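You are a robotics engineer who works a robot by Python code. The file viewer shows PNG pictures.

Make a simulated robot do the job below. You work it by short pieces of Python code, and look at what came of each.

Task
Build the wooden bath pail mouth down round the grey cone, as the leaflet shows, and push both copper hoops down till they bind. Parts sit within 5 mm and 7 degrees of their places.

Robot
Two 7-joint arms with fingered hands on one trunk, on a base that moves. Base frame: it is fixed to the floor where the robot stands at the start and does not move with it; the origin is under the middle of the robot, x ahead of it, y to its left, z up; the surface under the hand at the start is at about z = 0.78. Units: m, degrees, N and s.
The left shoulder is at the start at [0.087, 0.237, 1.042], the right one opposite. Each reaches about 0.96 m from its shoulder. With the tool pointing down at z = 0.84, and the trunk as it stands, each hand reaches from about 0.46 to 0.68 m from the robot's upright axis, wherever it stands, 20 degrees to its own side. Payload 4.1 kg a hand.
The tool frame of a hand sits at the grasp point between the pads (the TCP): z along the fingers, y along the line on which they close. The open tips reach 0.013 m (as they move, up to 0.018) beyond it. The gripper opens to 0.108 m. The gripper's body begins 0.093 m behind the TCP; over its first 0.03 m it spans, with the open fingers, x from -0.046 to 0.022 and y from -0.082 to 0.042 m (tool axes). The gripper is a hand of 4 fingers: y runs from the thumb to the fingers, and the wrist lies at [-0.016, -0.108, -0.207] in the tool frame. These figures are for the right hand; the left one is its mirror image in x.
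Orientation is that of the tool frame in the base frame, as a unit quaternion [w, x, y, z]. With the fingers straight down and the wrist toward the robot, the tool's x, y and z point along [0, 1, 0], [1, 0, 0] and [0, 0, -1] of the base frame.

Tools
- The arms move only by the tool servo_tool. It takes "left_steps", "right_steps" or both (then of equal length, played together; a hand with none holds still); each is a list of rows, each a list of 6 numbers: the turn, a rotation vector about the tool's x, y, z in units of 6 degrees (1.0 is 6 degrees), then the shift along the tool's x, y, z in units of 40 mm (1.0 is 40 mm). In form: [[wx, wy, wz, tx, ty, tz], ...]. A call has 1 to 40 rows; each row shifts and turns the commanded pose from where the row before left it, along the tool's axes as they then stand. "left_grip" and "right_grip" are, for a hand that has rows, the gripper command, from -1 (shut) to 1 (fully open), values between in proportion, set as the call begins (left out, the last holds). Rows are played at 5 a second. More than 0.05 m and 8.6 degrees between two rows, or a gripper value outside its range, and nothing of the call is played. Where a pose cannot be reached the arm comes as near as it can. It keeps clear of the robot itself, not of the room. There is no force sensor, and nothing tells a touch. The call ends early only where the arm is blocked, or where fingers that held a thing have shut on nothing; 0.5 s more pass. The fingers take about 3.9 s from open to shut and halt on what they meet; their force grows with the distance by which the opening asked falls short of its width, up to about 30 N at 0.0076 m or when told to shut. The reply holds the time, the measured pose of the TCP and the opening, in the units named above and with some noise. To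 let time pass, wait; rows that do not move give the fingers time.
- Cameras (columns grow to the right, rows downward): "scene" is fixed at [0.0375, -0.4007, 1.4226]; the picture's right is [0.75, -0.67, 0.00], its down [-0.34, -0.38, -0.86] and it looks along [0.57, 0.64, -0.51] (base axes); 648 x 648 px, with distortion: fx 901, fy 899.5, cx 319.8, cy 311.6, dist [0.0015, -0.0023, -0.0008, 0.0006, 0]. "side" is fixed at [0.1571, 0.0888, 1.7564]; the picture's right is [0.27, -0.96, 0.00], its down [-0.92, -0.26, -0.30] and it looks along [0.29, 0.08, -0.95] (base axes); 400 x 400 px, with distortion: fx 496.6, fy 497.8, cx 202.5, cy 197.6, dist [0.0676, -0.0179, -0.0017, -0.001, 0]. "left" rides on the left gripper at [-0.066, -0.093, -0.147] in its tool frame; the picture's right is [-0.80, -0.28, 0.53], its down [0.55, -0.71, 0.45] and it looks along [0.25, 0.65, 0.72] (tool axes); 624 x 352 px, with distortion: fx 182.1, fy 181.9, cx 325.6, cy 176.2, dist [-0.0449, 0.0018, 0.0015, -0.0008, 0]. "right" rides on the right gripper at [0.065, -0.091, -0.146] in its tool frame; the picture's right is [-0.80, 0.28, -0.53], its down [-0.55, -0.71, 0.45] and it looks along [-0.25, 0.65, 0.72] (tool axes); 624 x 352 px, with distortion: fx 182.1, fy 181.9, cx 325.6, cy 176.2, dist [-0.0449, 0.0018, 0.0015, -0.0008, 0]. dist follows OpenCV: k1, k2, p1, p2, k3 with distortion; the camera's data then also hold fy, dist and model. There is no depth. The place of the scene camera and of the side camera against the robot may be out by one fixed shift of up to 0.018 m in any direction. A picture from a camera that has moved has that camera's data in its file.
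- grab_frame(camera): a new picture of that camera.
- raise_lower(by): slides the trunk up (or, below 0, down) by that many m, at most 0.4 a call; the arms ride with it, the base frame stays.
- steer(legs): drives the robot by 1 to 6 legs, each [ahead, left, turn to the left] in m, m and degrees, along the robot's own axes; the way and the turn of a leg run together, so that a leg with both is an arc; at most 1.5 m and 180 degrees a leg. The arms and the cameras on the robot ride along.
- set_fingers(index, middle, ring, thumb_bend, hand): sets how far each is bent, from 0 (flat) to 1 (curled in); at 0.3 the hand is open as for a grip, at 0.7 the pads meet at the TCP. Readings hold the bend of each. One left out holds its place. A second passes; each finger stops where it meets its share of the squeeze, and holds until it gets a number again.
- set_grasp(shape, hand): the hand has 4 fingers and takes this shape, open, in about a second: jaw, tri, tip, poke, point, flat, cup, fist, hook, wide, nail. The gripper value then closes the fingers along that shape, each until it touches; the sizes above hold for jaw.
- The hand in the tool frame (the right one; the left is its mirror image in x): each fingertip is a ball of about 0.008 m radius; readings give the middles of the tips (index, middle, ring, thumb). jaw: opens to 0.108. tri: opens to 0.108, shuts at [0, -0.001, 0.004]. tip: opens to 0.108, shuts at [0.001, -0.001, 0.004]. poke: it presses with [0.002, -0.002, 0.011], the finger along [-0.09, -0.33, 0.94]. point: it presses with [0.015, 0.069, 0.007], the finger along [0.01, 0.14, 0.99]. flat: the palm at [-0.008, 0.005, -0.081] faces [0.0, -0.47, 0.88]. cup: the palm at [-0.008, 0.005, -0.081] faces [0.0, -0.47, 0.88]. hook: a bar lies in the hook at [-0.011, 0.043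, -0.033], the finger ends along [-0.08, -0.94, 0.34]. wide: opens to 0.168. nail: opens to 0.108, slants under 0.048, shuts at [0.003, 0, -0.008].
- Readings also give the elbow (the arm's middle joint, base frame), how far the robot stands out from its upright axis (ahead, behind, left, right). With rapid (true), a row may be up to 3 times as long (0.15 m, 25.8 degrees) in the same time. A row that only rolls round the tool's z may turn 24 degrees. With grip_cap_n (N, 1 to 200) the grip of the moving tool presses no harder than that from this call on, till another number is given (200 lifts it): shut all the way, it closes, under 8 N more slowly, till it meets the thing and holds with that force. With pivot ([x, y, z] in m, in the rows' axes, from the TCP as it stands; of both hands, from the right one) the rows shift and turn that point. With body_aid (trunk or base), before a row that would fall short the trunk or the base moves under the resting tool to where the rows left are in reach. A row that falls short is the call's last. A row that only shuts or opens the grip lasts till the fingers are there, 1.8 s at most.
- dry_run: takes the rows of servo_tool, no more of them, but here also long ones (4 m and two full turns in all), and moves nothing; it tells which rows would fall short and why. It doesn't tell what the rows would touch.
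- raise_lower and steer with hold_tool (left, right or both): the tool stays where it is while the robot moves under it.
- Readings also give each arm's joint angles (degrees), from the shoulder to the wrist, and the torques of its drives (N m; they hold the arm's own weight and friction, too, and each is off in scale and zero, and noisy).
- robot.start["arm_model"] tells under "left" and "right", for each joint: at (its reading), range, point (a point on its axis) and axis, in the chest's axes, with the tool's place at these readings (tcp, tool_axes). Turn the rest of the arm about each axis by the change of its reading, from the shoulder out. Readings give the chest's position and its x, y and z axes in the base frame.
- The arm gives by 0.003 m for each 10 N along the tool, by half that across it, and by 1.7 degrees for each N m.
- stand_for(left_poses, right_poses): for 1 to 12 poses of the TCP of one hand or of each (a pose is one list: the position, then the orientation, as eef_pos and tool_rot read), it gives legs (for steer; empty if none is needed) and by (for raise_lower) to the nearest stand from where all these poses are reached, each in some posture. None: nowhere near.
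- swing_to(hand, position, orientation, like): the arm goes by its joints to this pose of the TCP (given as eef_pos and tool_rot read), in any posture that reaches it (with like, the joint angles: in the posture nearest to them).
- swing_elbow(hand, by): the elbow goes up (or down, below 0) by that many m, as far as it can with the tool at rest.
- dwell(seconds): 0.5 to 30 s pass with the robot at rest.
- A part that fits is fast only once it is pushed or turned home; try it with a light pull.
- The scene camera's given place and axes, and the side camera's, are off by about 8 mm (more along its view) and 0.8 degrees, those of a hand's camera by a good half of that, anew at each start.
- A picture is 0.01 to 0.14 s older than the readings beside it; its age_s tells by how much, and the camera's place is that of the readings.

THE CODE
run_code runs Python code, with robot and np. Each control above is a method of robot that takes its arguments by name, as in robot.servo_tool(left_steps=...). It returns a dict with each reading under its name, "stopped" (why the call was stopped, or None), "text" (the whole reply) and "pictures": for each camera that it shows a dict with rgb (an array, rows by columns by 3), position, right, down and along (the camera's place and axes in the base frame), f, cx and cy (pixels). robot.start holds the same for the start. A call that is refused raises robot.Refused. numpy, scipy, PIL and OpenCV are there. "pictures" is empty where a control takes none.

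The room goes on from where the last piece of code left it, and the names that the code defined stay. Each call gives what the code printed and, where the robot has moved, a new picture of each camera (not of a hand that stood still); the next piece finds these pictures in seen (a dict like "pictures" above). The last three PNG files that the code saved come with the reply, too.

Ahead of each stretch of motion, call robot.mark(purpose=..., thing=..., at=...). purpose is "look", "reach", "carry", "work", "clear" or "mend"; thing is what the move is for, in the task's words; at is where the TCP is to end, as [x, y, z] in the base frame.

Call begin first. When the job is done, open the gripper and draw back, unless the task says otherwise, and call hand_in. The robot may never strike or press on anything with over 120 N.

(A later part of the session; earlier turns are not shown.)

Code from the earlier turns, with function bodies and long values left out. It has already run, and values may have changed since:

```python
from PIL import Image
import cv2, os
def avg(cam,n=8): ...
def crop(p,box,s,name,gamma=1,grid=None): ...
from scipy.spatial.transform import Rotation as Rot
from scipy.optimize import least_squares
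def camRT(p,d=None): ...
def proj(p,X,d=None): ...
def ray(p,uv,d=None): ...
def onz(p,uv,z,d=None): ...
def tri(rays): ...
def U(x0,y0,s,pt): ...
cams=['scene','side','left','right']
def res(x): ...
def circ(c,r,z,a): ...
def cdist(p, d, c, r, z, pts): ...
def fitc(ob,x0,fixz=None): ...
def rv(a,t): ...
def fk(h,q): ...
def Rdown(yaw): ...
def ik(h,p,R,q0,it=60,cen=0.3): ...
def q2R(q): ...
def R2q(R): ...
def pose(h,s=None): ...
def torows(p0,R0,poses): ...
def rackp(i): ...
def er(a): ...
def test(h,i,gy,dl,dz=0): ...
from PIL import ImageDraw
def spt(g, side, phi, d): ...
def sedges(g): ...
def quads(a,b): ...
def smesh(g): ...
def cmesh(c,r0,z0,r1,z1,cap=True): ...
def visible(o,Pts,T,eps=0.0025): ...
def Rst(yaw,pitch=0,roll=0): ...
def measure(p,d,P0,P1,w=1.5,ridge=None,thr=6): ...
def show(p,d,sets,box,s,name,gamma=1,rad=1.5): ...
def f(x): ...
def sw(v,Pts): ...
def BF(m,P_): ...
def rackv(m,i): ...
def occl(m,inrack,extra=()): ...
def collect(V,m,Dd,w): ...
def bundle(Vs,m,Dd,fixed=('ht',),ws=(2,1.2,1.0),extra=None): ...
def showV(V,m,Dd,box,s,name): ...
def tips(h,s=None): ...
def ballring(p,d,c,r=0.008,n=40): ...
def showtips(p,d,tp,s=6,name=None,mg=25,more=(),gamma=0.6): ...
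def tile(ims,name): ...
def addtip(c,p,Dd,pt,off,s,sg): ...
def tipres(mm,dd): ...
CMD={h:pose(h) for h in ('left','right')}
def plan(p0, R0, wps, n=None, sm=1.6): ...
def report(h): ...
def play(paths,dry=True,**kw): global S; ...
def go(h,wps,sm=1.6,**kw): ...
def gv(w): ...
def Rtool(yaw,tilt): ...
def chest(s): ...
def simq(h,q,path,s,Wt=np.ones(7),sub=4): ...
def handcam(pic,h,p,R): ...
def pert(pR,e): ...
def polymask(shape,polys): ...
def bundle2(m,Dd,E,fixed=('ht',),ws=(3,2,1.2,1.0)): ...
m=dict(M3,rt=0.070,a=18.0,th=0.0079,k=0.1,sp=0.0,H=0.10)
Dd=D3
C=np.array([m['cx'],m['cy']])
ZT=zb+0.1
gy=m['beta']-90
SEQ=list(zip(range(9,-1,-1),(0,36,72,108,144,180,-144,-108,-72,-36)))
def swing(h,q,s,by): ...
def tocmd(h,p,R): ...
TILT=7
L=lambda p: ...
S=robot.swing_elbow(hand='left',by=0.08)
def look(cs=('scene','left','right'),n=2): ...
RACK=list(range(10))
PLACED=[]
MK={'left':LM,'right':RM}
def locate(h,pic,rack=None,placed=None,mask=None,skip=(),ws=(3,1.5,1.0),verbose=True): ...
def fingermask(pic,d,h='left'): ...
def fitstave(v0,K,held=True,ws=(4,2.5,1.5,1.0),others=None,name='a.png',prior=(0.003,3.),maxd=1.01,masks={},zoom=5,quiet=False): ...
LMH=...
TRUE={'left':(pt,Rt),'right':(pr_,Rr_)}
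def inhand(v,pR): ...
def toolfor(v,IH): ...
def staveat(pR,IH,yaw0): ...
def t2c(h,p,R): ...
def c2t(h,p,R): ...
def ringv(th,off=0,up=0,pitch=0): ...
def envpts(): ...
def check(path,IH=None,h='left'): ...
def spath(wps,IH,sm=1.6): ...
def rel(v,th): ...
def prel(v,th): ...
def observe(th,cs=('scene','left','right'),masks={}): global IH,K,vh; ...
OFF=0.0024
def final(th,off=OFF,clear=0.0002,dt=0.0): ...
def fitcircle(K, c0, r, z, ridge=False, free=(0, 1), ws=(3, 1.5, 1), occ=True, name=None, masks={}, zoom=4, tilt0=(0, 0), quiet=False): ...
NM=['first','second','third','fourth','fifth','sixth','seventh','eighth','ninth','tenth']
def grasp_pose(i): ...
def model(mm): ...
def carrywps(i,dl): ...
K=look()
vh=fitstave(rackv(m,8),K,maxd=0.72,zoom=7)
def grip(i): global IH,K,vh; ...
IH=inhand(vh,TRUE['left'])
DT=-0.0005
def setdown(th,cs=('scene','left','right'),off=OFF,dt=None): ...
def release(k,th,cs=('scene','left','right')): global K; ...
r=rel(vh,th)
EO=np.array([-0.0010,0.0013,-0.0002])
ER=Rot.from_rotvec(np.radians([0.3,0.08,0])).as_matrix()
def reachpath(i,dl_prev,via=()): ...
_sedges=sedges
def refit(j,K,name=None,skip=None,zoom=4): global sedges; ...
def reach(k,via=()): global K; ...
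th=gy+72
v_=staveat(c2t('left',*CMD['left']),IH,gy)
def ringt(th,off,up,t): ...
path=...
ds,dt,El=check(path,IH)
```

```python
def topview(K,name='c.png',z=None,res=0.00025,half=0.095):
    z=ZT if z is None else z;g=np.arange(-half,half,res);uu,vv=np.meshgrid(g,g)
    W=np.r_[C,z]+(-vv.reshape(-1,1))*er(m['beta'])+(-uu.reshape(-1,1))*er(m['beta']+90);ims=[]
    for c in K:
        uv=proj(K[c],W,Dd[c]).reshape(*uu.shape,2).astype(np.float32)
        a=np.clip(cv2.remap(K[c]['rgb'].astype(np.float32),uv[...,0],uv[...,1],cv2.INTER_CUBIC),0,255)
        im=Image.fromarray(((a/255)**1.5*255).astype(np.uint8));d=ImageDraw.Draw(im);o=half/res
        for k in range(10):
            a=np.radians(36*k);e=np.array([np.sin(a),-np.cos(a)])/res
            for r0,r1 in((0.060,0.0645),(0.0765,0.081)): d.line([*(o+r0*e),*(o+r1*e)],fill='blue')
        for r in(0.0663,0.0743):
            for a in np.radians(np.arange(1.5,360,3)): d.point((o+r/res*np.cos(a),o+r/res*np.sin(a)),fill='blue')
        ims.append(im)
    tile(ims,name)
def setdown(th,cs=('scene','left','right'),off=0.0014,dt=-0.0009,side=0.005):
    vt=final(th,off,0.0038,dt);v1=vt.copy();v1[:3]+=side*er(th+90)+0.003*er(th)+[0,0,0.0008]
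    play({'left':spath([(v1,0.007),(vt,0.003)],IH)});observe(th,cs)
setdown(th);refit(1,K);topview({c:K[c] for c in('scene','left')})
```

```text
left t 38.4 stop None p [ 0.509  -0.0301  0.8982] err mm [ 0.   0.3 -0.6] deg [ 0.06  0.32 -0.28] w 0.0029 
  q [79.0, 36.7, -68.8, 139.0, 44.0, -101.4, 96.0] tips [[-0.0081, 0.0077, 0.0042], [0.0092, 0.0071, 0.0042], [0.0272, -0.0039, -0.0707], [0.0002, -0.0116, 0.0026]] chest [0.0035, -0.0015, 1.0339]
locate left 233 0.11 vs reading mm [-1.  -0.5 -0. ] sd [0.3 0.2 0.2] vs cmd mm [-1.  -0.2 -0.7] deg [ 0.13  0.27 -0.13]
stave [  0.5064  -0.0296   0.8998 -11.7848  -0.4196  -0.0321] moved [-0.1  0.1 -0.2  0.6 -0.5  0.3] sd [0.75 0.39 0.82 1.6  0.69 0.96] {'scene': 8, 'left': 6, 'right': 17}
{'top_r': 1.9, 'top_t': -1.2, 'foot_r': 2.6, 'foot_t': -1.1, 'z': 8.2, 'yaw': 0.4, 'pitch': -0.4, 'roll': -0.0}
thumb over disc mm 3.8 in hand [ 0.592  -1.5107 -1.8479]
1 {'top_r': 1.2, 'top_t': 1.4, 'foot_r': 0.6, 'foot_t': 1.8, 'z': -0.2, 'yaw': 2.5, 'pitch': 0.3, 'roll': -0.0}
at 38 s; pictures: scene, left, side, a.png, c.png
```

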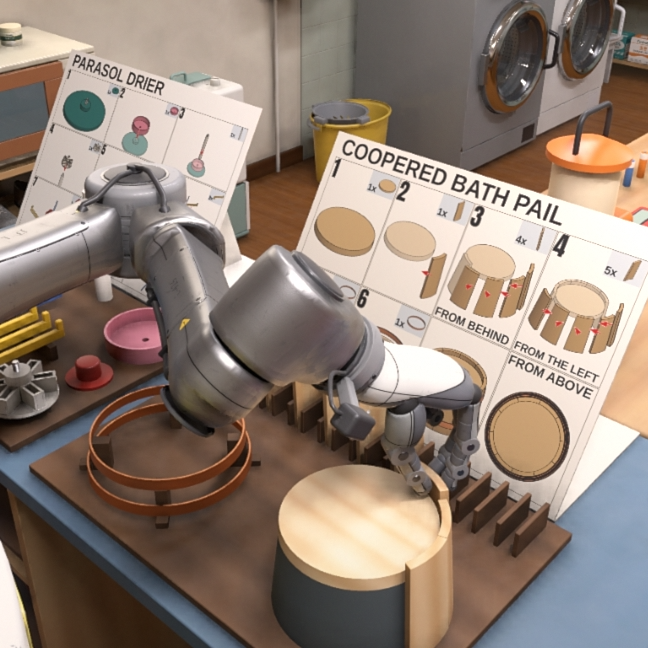

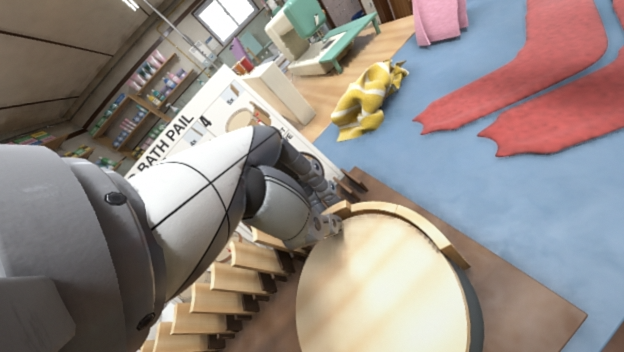

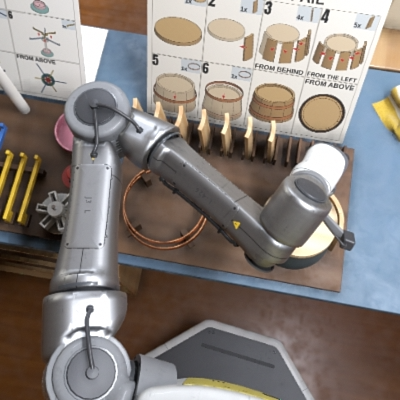

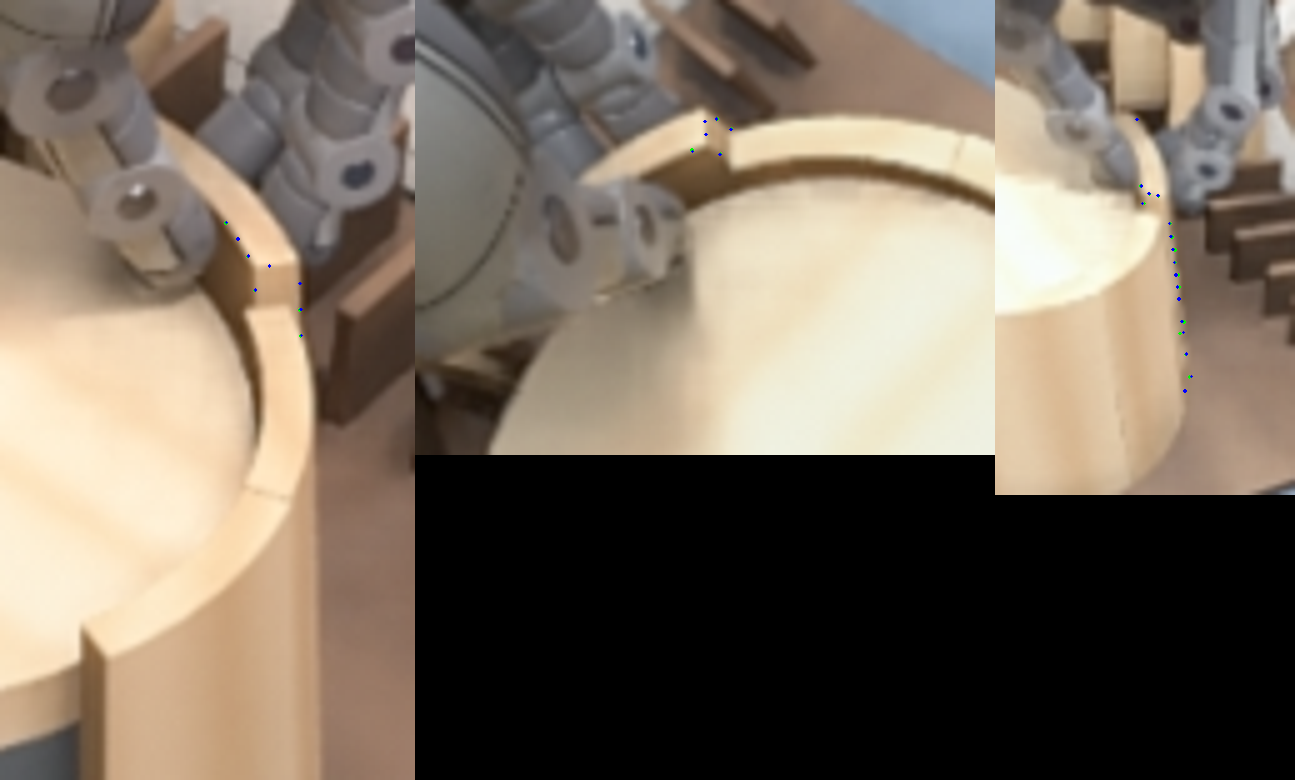

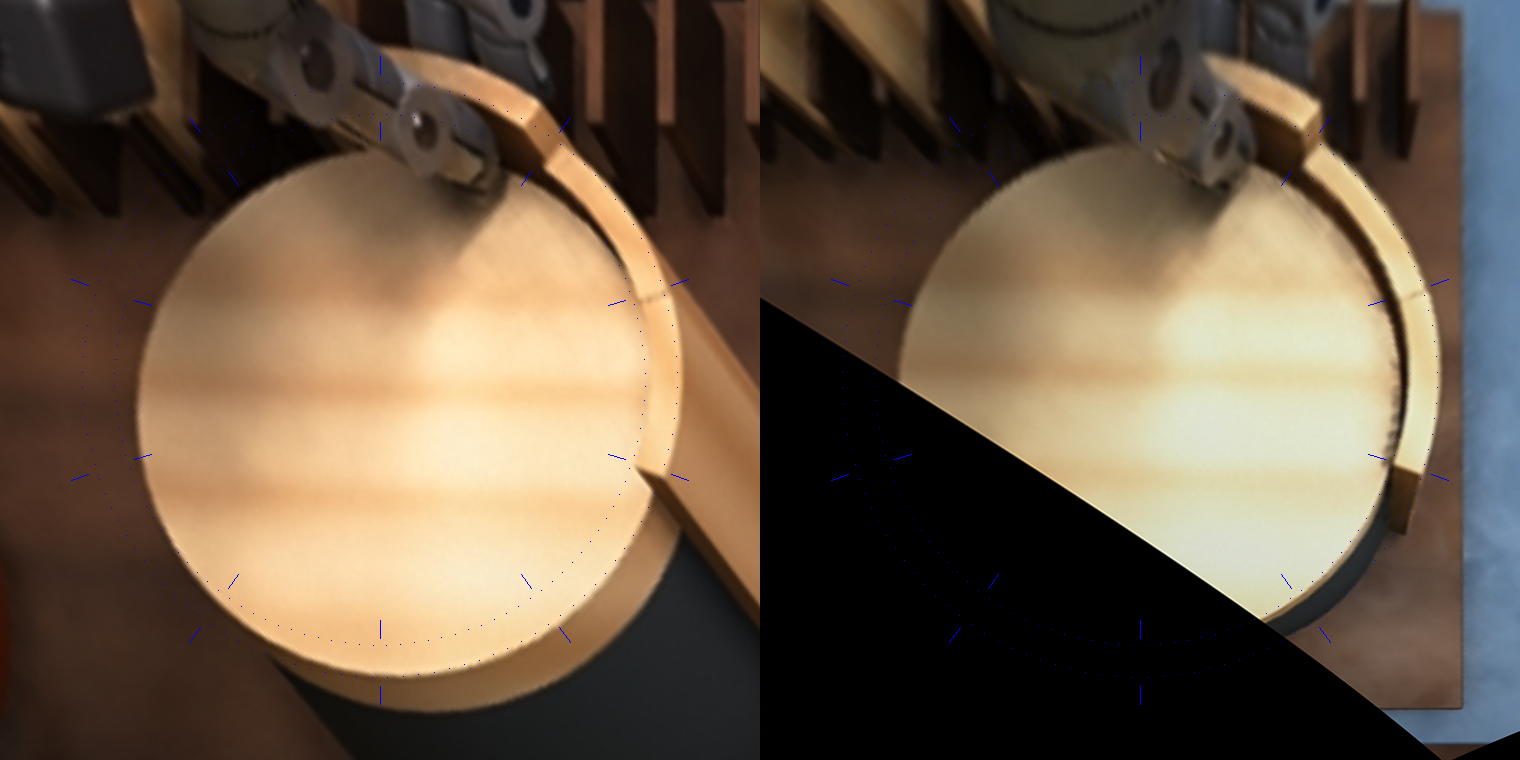

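```python
PLACED[1]=ringt(gy+36,0.001,0,-0.0008)
def release(k,th,cs=('scene','left')):
    global K
    robot.mark(purpose='clear',thing=NM[k]+' stave',at=L(CMD['left'][0]+[0,0,0.03]))
    play({'left':[CMD['left']]},dry=False,left_grip=gv(0.017))
    PLACED.append(ringv(th,0.0008,0))
    K=look(cs);TRUE['left']=locate('left',K['left']);topview(K,'b.png')
release(2,th)
```

```text
left t 39.9 stop None p [ 0.5089 -0.03    0.8984] err mm [-0.1  0.4 -0.4] deg [ 0.06  0.32 -0.28] w 0.0186 
  q [79.0, 36.7, -68.8, 139.0, 44.1, -101.4, 95.9] tips [[-0.0096, 0.0159, 0.0045], [0.0089, 0.0155, 0.0033], [0.0277, -0.0079, -0.0609], [0.001, -0.0174, 0.0032]] chest [0.0034, -0.0015, 1.0339]
locate left 234 0.11 vs reading mm [-1.  -0.6 -0. ] sd [0.3 0.2 0.2] vs cmd mm [-1.1 -0.2 -0.4] deg [ 0.12  0.27 -0.14]
at 40 s; pictures: scene, left, side, b.png
```

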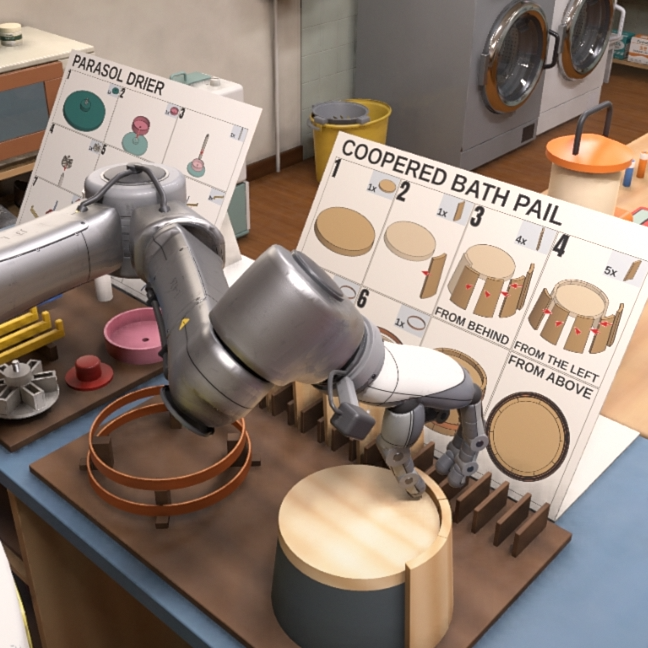

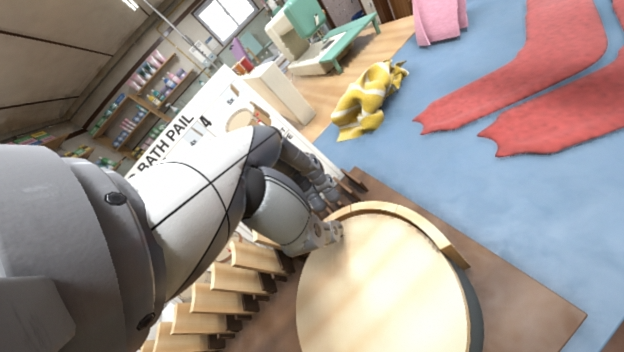

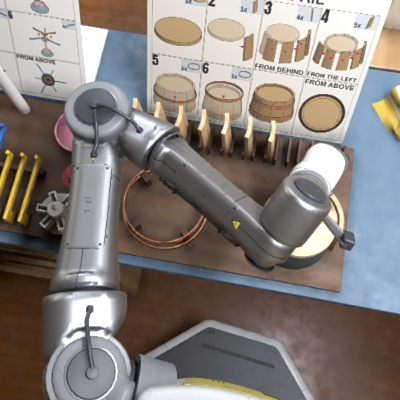

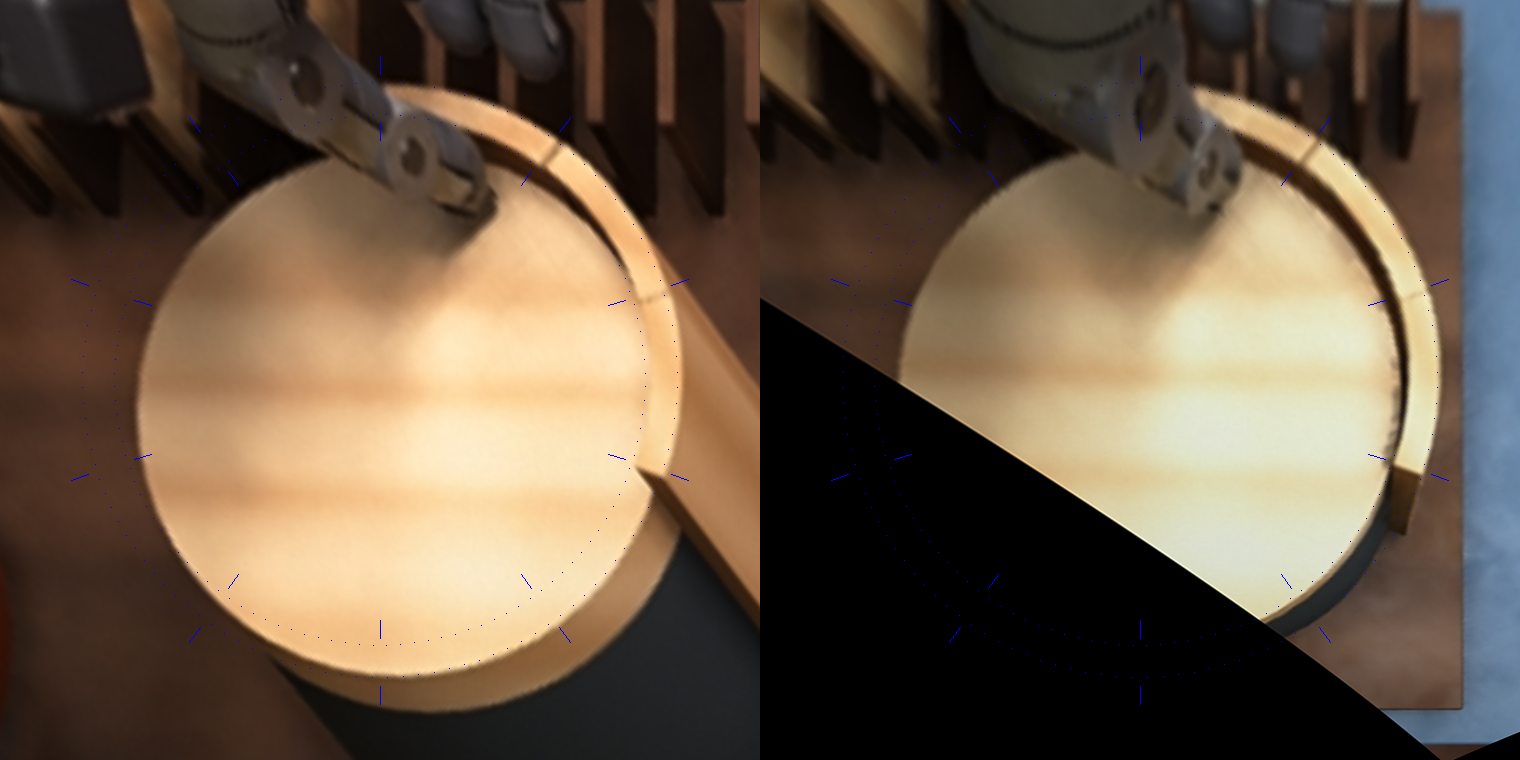

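```python
EO=np.array([-0.0014,0.0009,0.0])
reach(3);topview({'scene':K['scene'],'left':K['left']},'b.png')
th=gy+108
v_=staveat(c2t('left',*CMD['left']),IH,gy)
path=spath([(v_+[0,0.003,0.046,0,0,0],0.015),(np.r_[0.562,0.045,ZT+0.044,gy+35,0,0],0.028),(ringt(th,0.026,0.034,0.016),0.028),(ringt(th,0.0105,0.015,0.009),0.014)],IH);ds,dt,El=check(path,IH)
```

```text
16 rows; stave clearance [] tips [ 3  6 14 20 21 24 32 41 31 22 21 20 11  3  2  3] 
 elbow low [0.46 0.35 1.03] q [  70.   37.  -69.  113.   44. -101.  -19.] [ 81.  60. -52. 139. 106. -55.  96.] max dq 15.0
left t 43.4 stop None p [0.5886 0.0731 0.8887] err mm [-0.6  0.6 -1.3] deg [0.18 0.04 0.29] w 0.0246 
  q [69.3, 57.6, -52.5, 114.4, 103.3, -58.9, -17.6] tips [[-0.0105, 0.0197, 0.004], [0.0083, 0.0207, 0.004], [0.0267, -0.0075, -0.0604], [0.0014, -0.0224, 0.0033]] chest [0.0045, -0.0001, 1.0346]
locate left 278 0.14 vs reading mm [-1.5 -0.1  0.9] sd [0.1 0.1 0.3] vs cmd mm [-2.   0.5 -0.4] deg [0.2  0.04 0.31]
grasp error mm [-0.6 -0.4 -0.4]
0 {'top_r': 1.1, 'top_t': -0.8, 'foot_r': 0.6, 'foot_t': -0.9, 'z': -0.4, 'yaw': -2.5, 'pitch': 0.3, 'roll': 0.1}
2 {'top_r': 0.7, 'top_t': -0.2, 'foot_r': 0.6, 'foot_t': -0.1, 'z': -0.2, 'yaw': 0.4, 'pitch': 0.0, 'roll': -0.0}
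left t 45.1 stop None p [0.5885 0.0731 0.889 ] err mm [-0.7  0.6 -1. ] deg [ 0.19 -0.07  0.3 ] w 0.0016 
  q [69.3, 57.6, -52.5, 114.4, 103.2, -58.9, -17.6] tips [[-0.0099, 0.0085, 0.0051], [0.0098, 0.0091, 0.0038], [0.0262, -0.0085, -0.0657], [-0.001, -0.0109, 0.0032]] chest [0.0044, -0.0002, 1.0346]
locate left 257 0.19 vs reading mm [-1.6 -0.1  0.9] sd [0.1 0.1 0.3] vs cmd mm [-2.2  0.5 -0.1] deg [0.22 0.   0.33]
stave [  0.5877   0.0737   0.8921 -83.3123   0.315    1.5531] moved [-0.1 -1.3  0.4  0.9  0.3  1.6] sd [0.3  0.46 0.8  0.41 0.49 0.34] {'scene': 30, 'left': 34}
in hand [ 0.8572 -0.3205 -2.2422]
20 rows; stave clearance [ 3  3  4 11 18 19 19 18 17 16 15 14 15 17 22 26 26 20 12 10] tips [24 24 27 35 43 48 54 61 62 59 57 55 50 46 42 38 34 25 14 10] 
 elbow low [0.39 0.48 1.03] q [  70.   38.  -78.  112.   49. -115.  -19.] [ 92.  61. -51. 140. 107. -55. 137.] max dq 15.0
at 45 s; pictures: scene, left, side, c.png, b.png
```

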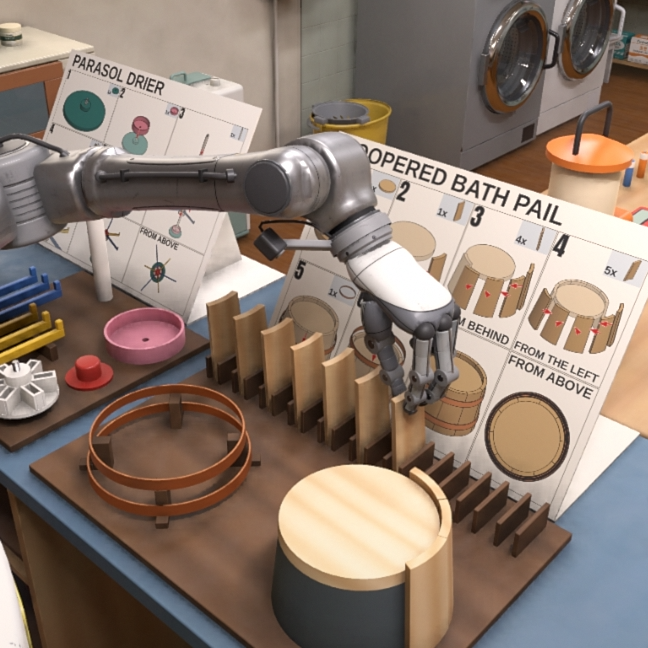

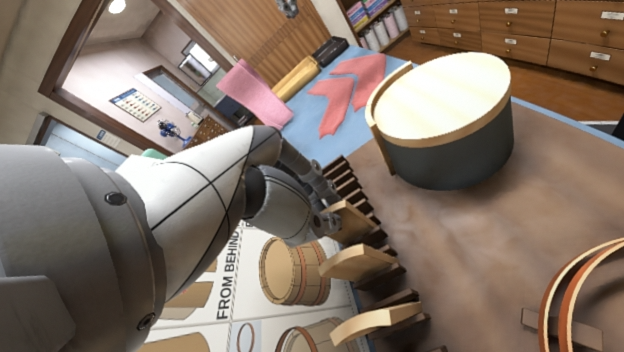

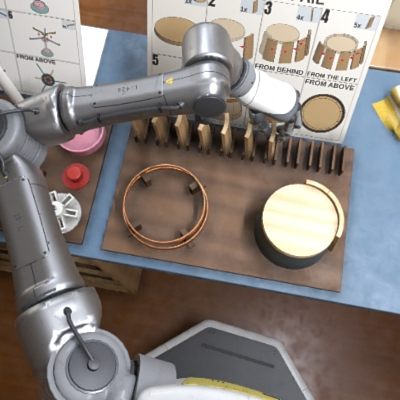

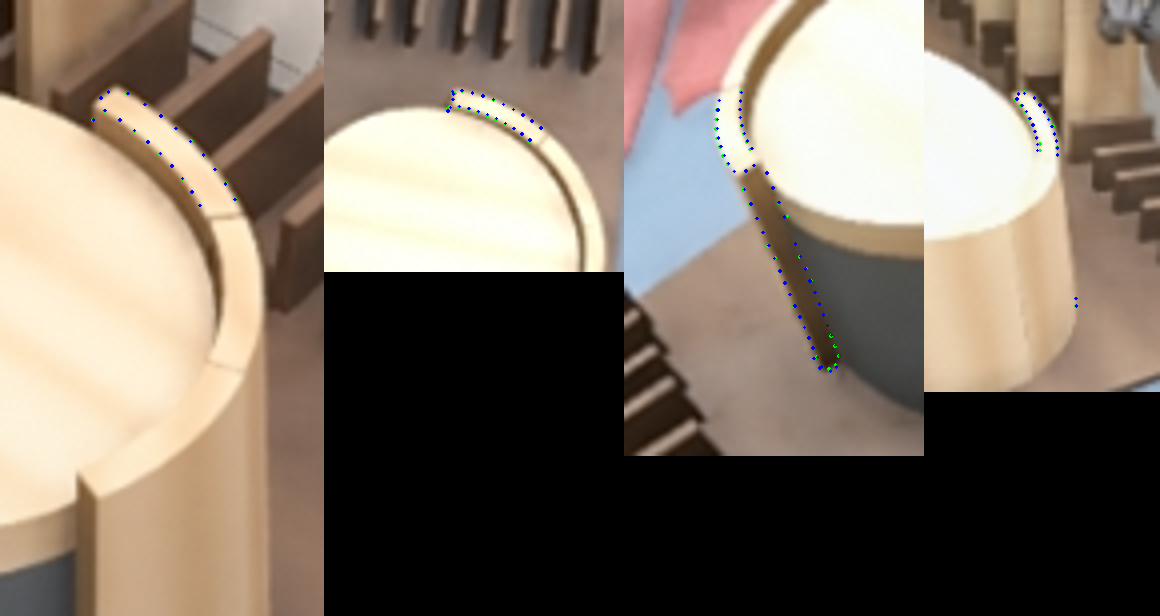

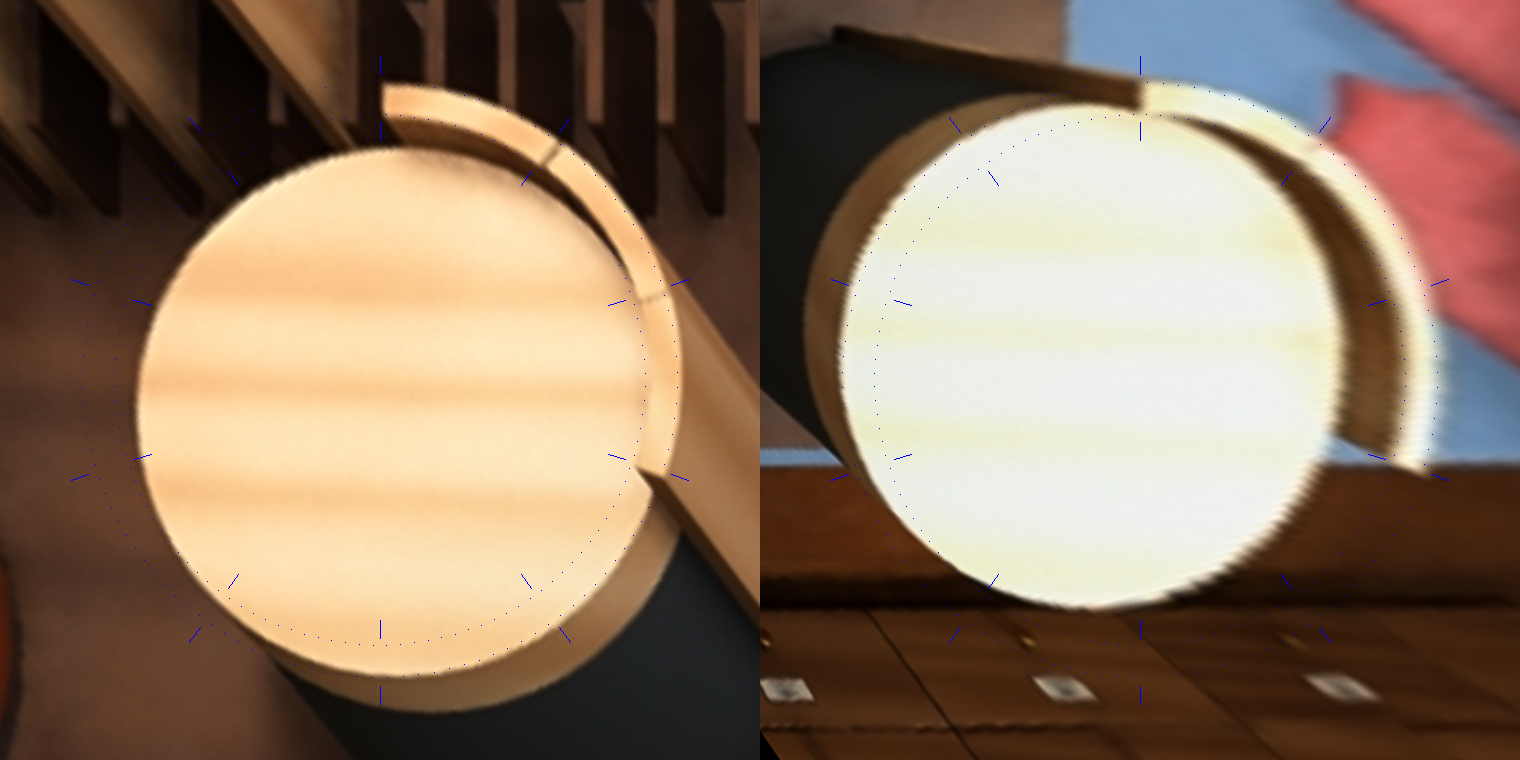

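```python
def carry(k,path,cs=('scene','left','right')):
    th=gy+SEQ[k][1]
    robot.mark(purpose='carry',thing=NM[k]+' stave',at=L(toolfor(ringv(th,0.0014,0.008),IH)[0]))
    play({'left':path});print('elbow',S['left_elbow']);observe(th,cs)
carry(3,path)
```

```text
left t 49.6 stop None p [0.5072 0.0259 0.9056] err mm [-2.4 -0.5  1. ] deg [0.16 0.04 0.04] w 0.003 
  q [96.1, 39.1, -80.8, 139.5, 64.5, -111.9, 139.0] tips [[-0.0101, 0.0084, 0.0036], [0.0092, 0.0081, 0.0041], [0.0272, -0.003, -0.0702], [-0.001, -0.0109, 0.0032]] chest [0.0038, -0.0021, 1.0342]
elbow [0.4545, 0.3272, 1.1331]
locate left 256 0.15 vs reading mm [ 1.9 -0.9 -0.4] sd [0.2 0.2 0.2] vs cmd mm [-0.5 -1.4  0.6] deg [0.21 0.03 0.26]
stave [ 0.5075  0.0259  0.9087 25.2311 -0.5046 -1.2914] moved [-0.7  0.3  1.4  1.5 -0.5 -1.3] sd [0.84 0.81 1.14 0.79 1.99 1.01] {'scene': 20, 'left': 19, 'right': 12}
{'top_r': 10.8, 'top_t': 7.1, 'foot_r': 11.8, 'foot_t': 5.1, 'z': 17.1, 'yaw': 1.5, 'pitch': -0.5, 'roll': -1.3}
thumb over disc mm 10.3 in hand [ 1.3171 -0.6756 -3.6969]
at 50 s; pictures: scene, left, side, a.png
```

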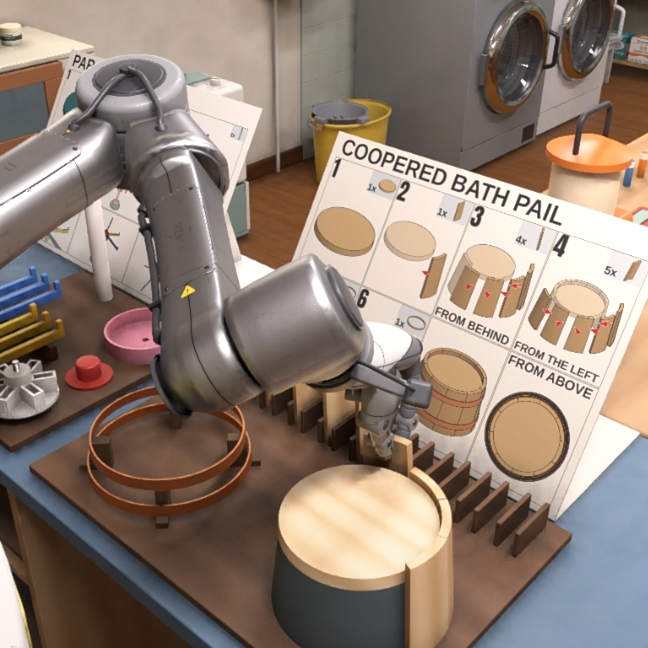

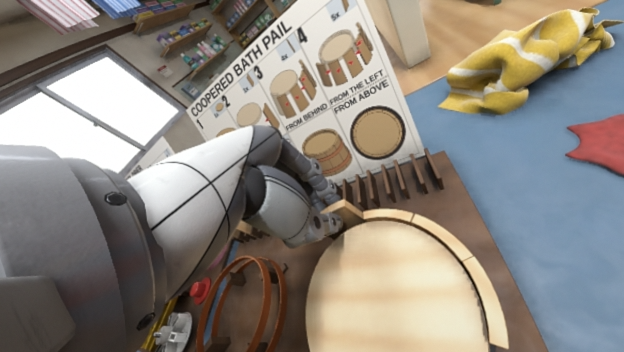

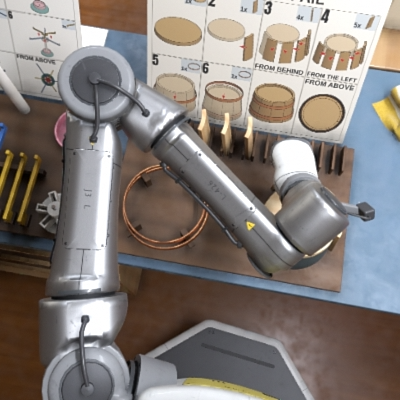

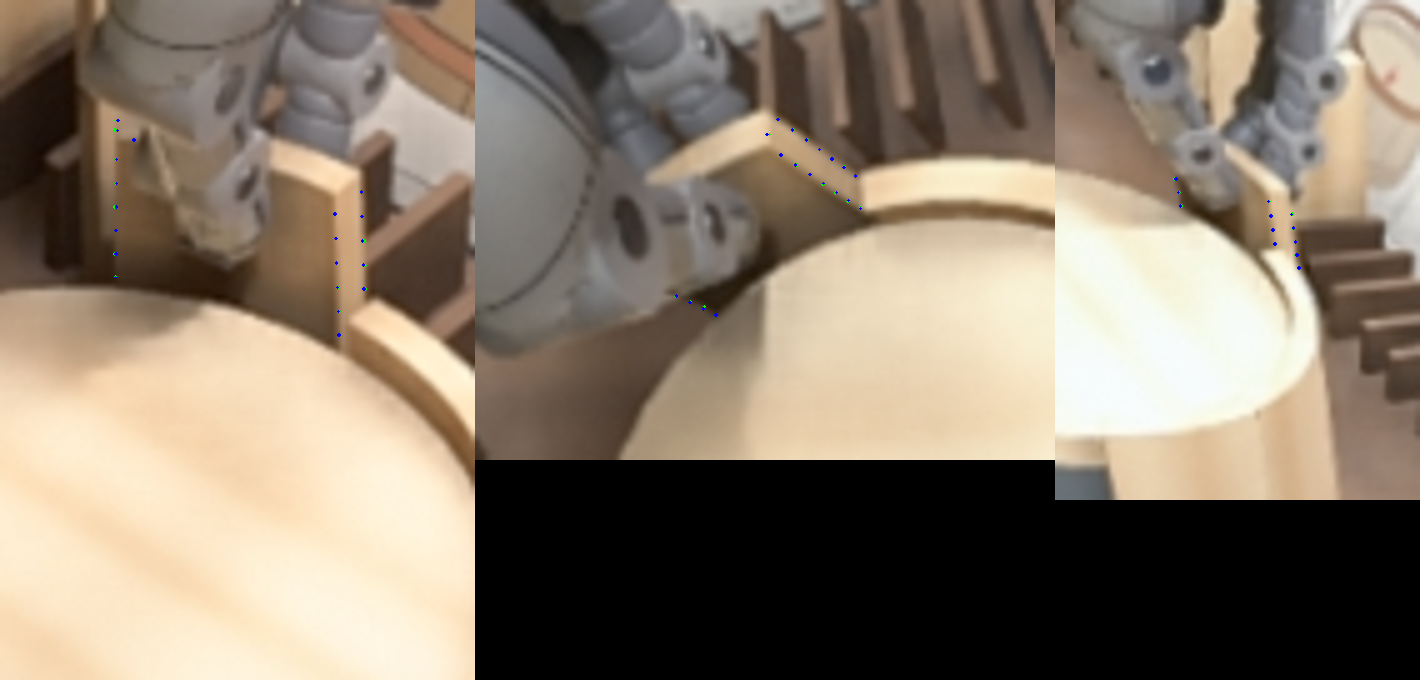

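```python
def _sedges(g):
    E=[];ph=np.linspace(-0.9,0.9,13);dd=np.r_[np.linspace(0.025,0.25,10),np.linspace(0.3,0.95,12)]*g['H']
    for sd in (-1,1):
        for d in (0,g['H']): E.append((spt(g,sd,ph,d),spt(g,sd,ph+0.01,d)))
        for f in (-1,1): E.append((spt(g,sd,f,dd),spt(g,sd,f,dd+1e-4)))
    ss=np.array([-0.45,0,0.45])
    for f in (-1,1):
        for d in (0,g['H']): E.append((spt(g,ss,f,d),spt(g,ss+0.02,f,d)))
    return np.vstack([e[0] for e in E]),np.vstack([e[1] for e in E])
sedges=_sedges
def fingerfree(o,W,h='left'):
    p,R=TRUE[h];tp=np.array(S[h+'_fingertips']);d=W-o;Ln=np.linalg.norm(d,axis=1);d=d/Ln[:,None];ok=np.ones(len(W),bool)
    for j in (0,1,3):
        for u in np.linspace(0,0.05,11):
            c=p+R@(tp[j]+u*np.array([0,0.65 if j<3 else -0.55,-1]));r=0.0085 if u<0.011 else 0.0125
            t=d@(c-o);ok&=~((np.linalg.norm(o+d*t[:,None]-c,axis=1)<r)&(t<Ln))
    return ok
def fitstave(v0,K,held=True,ws=(3,2,1.3,1.0),others=None,name='a.png',prior=(0.0012,1.2),maxd=1.01,masks={},zoom=5,quiet=False):
    v=np.array(v0,float);e0,e1=sedges(m);others=PLACED if others is None else others;ob={}
    sg=np.r_[np.broadcast_to(prior[0],3),np.broadcast_to(prior[1],3)];mk={}
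    for c in K:
        mk[c]=np.zeros(K[c]['rgb'].shape[:2],np.uint8)
        if c in MK: mk[c]=mk[c]|(MK[c] if not(held and c=='left') else LMH)
        if c in masks: mk[c]=mk[c]|masks[c]
    def f(v):
        W=sw(v,e0);r=[(v-v0)/sg]
        for c,(idx,uv,n) in ob.items():
            if len(idx): e=((proj(K[c],W[idx],Dd[c])-uv)*n).sum(1)/0.3;r.append(0.5*np.sign(e)*np.sqrt(np.log1p(e*e)))
        return np.concatenate(r)
    for w in ws:
        T=occl(m,RACK,[sw(u,smesh(m)) for u in list(others)+[v]]);W0,W1=sw(v,e0),sw(v,e1)
        for c in K:
            o=camRT(K[c],Dd[c])[1]
            uv,n,ok,g=measure(K[c],Dd[c],W0,W1,w if c=='scene' else max(1,w*0.7),thr=4);ok&=visible(o,W0,T,0.0015)&(e0[:,2]>-maxd*m['H'])
            if held: ok&=fingerfree(o,W0)
            ui=np.clip(np.nan_to_num(uv).round(),0,np.array(mk[c].shape[::-1])-1).astype(int);ok&=mk[c][ui[:,1],ui[:,0]]==0
            ob[c]=(np.where(ok)[0],uv[ok],n[ok])
        s=least_squares(f,v,x_scale=sg);v=s.x
    sd=np.sqrt(np.diag(np.linalg.inv(s.jac.T@s.jac)))
    if not quiet: print('stave',v,'moved',((v-v0)*[1e3,1e3,1e3,1,1,1]).round(1),'sd',(sd*[1e3,1e3,1e3,1,1,1]).round(2),{c:len(ob[c][0]) for c in K})
    if name:
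        ims=[]
        for c in K:
            uv=proj(K[c],sw(v,e0),Dd[c]);ims.append(show(K[c],Dd[c],[(ob[c][1],'lime'),(sw(v,e0)[ob[c][0]],'blue')],(*(uv.min(0)-22),*(uv.max(0)+22)),zoom,None,0.8,1.2))
        tile(ims,name)
    return v
IH=(np.array([0.0008,-0.0006,-0.0024]),IH[1]@Rst(-0.8,0.3,0.6));observe(th)
print(Rot.from_matrix(Rtool(0,TILT)@IH[1]).as_euler('ZYX',degrees=True))
```

```text
locate left 250 0.16 vs reading mm [ 1.9 -0.9 -0.4] sd [0.2 0.2 0.2] vs cmd mm [-0.5 -1.4  0.6] deg [0.21 0.02 0.26]
stave [ 0.5079  0.0259  0.9084 24.7141  0.0119 -1.0997] moved [-0.   0.4  0.9  0.3  0.2 -0.4] sd [0.39 0.35 0.49 0.66 0.89 0.5 ] {'scene': 43, 'left': 39, 'right': 39}
{'top_r': 11.2, 'top_t': 6.9, 'foot_r': 11.2, 'foot_t': 5.2, 'z': 16.7, 'yaw': 0.9, 'pitch': 0.0, 'roll': -1.1}
thumb over disc mm 10.3 in hand [ 1.1948 -0.3415 -3.2455]
[2.6115 0.3629 0.3936]
at 50 s; pictures: a.png
```

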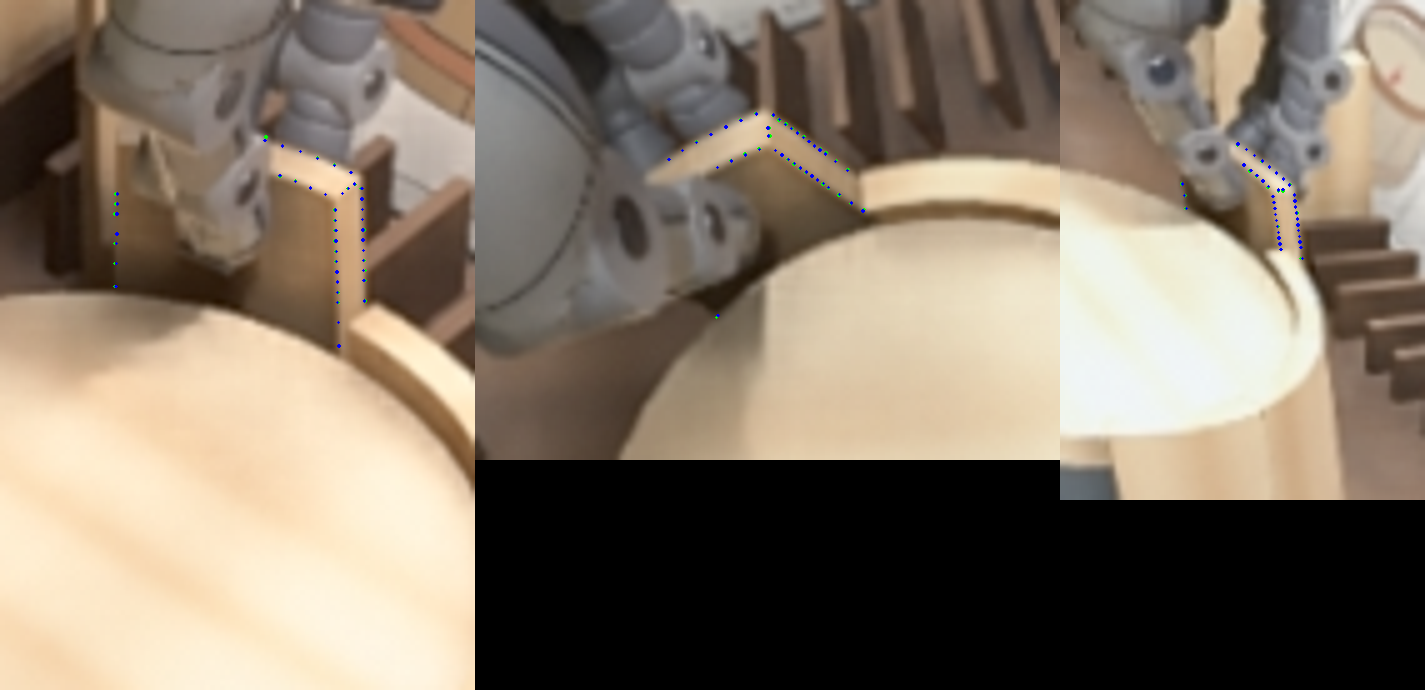

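```python
def okplace(th):
    r=rel(vh,th);assert abs(r['top_t']+0.7)<1.5 and abs(r['foot_t']+0.7)<2.5 and r['foot_r']<5 and r['top_r']<3.5 and r['z']<11.5
setdown(th,dt=-0.0007);okplace(th);release(3,th)
```

```text
left t 51.1 stop None p [0.5036 0.016  0.8979] err mm [-0.1  0.5 -0.2] deg [ 0.08  0.28 -0.03] w 0.0029 
  q [104.3, 38.4, -89.1, 139.2, 67.3, -103.8, 142.5] tips [[-0.0101, 0.0084, 0.0036], [0.0092, 0.0081, 0.0041], [0.0272, -0.003, -0.0702], [-0.001, -0.0109, 0.0032]] chest [0.0038, -0.0021, 1.0341]
locate left 256 0.19 vs reading mm [ 0.1 -0.8 -0.3] sd [0.2 0.2 0.2] vs cmd mm [ 0.  -0.3 -0.5] deg [0.13 0.32 0.21]
stave [ 0.5026  0.0163  0.9005 23.9585  0.3249  0.8891] moved [ 0.1  0.3 -0.3  0.2  0.   0.8] sd [0.47 0.43 0.57 0.84 1.07 0.78] {'scene': 22, 'left': 22, 'right': 26}
{'top_r': 2.5, 'top_t': 0.3, 'foot_r': 1.9, 'foot_t': 1.9, 'z': 8.9, 'yaw': 0.2, 'pitch': 0.3, 'roll': 0.9}
thumb over disc mm 2.8 in hand [ 1.4284 -0.221  -2.9726]
Traceback (most recent call last):
  File "code36", line 4, in <module>
    setdown(th,dt=-0.0007);okplace(th);release(3,th)
                           ~~~~~~~^^^^
  File "code36", line 3, in okplace
    r=rel(vh,th);assert abs(r['top_t']+0.7)<1.5 and abs(r['foot_t']+0.7)<2.5 and r['foot_r']<5 and r['top_r']<3.5 and r['z']<11.5
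                        ^^^^^^^^^^^^^^^^^^^^^^^^^^^^^^^^^^^^^^^^^^^^^^^^^^^^^^^^^^^^^^^^^^^^^^^^^^^^^^^^^^^^^^^^^^^^^^^^^^^^^^^^^
AssertionError
at 51 s; pictures: scene, left, side, a.png
```

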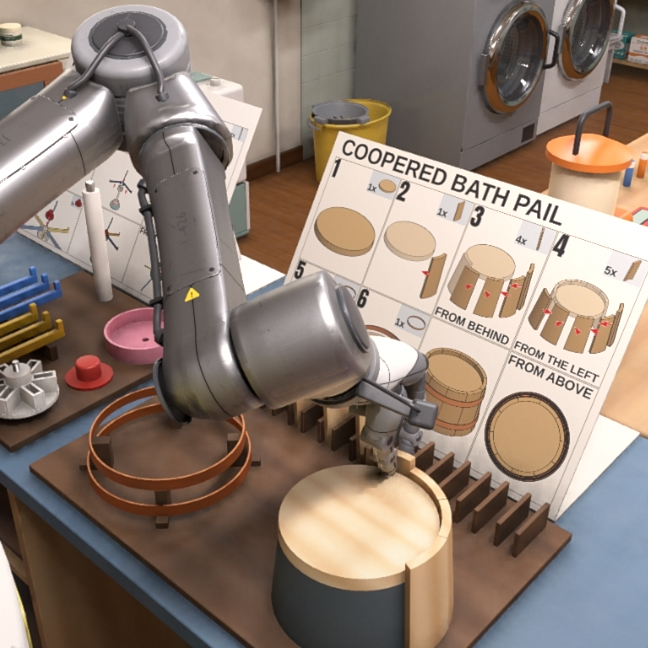

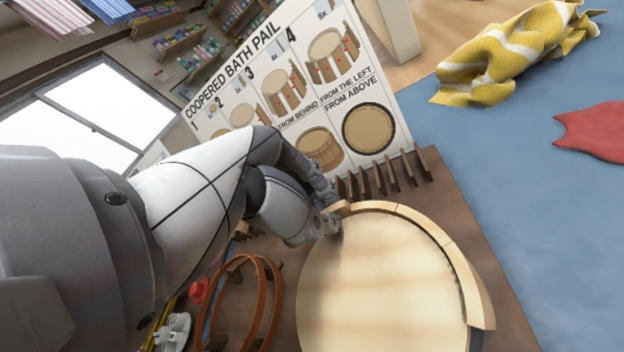

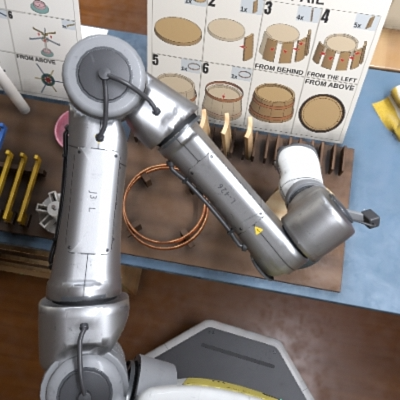

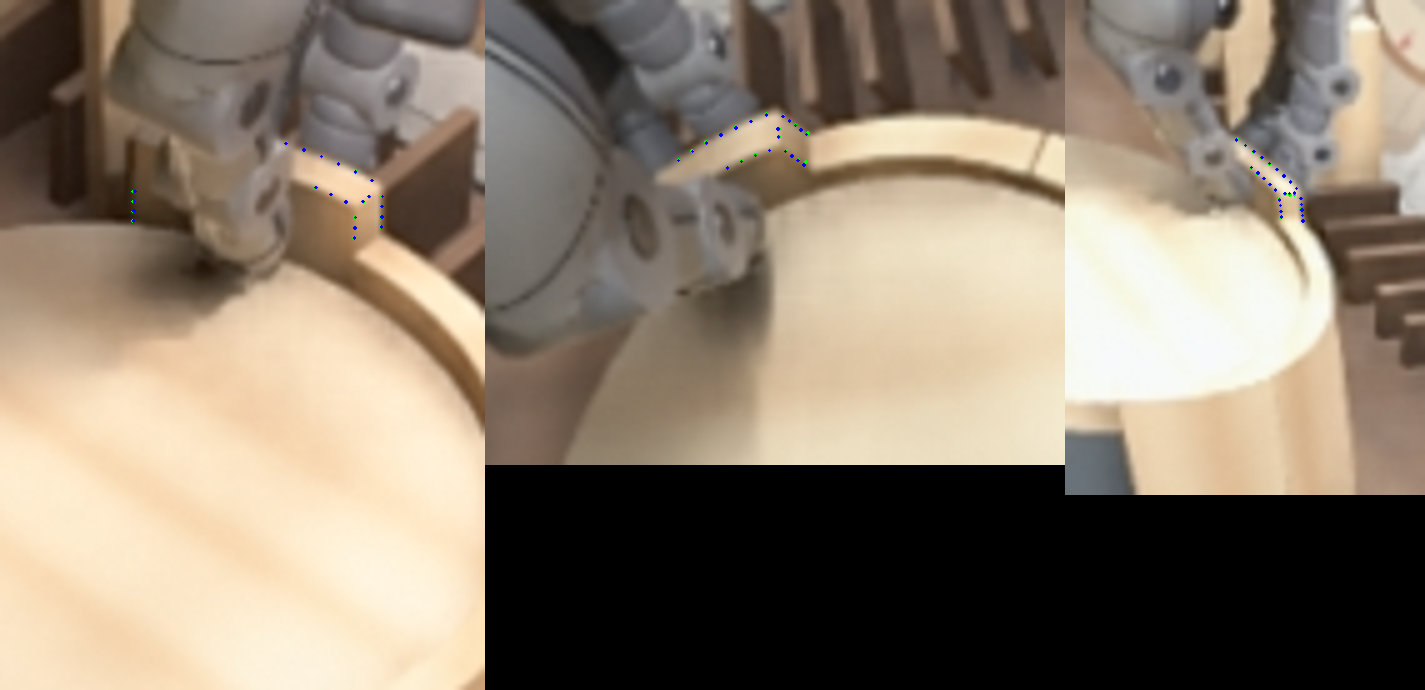

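```python
release(3,th)
DEP=0.0012
path=reachpath(5,108);ds,dt,El=check(path)
```

```text
left t 52.6 stop None p [0.5036 0.016  0.8984] err mm [-0.1  0.5  0.3] deg [ 0.08  0.28 -0.03] w 0.0195 
  q [104.3, 38.4, -89.0, 139.2, 67.3, -103.8, 142.4] tips [[-0.0089, 0.0165, 0.0046], [0.0091, 0.0161, 0.005], [0.0269, -0.0067, -0.0603], [0.0012, -0.0189, 0.0036]] chest [0.0038, -0.0021, 1.0341]
locate left 250 0.2 vs reading mm [ 0.3 -0.8 -0.3] sd [0.2 0.2 0.2] vs cmd mm [ 0.2 -0.3  0. ] deg [0.09 0.31 0.22]
20 rows; stave clearance [] tips [ 3  7 15 20 21 21 24 31 40 48 38 29 23 21 21 21 14  5  3  4] 
 elbow low [0.36 0.49 1.14] q [  90.   39.  -93.  112.   49. -103.  -35.] [106.  73. -80. 143. 127. -31. 142.] max dq 23.0
at 53 s; pictures: scene, left, side, b.png
```

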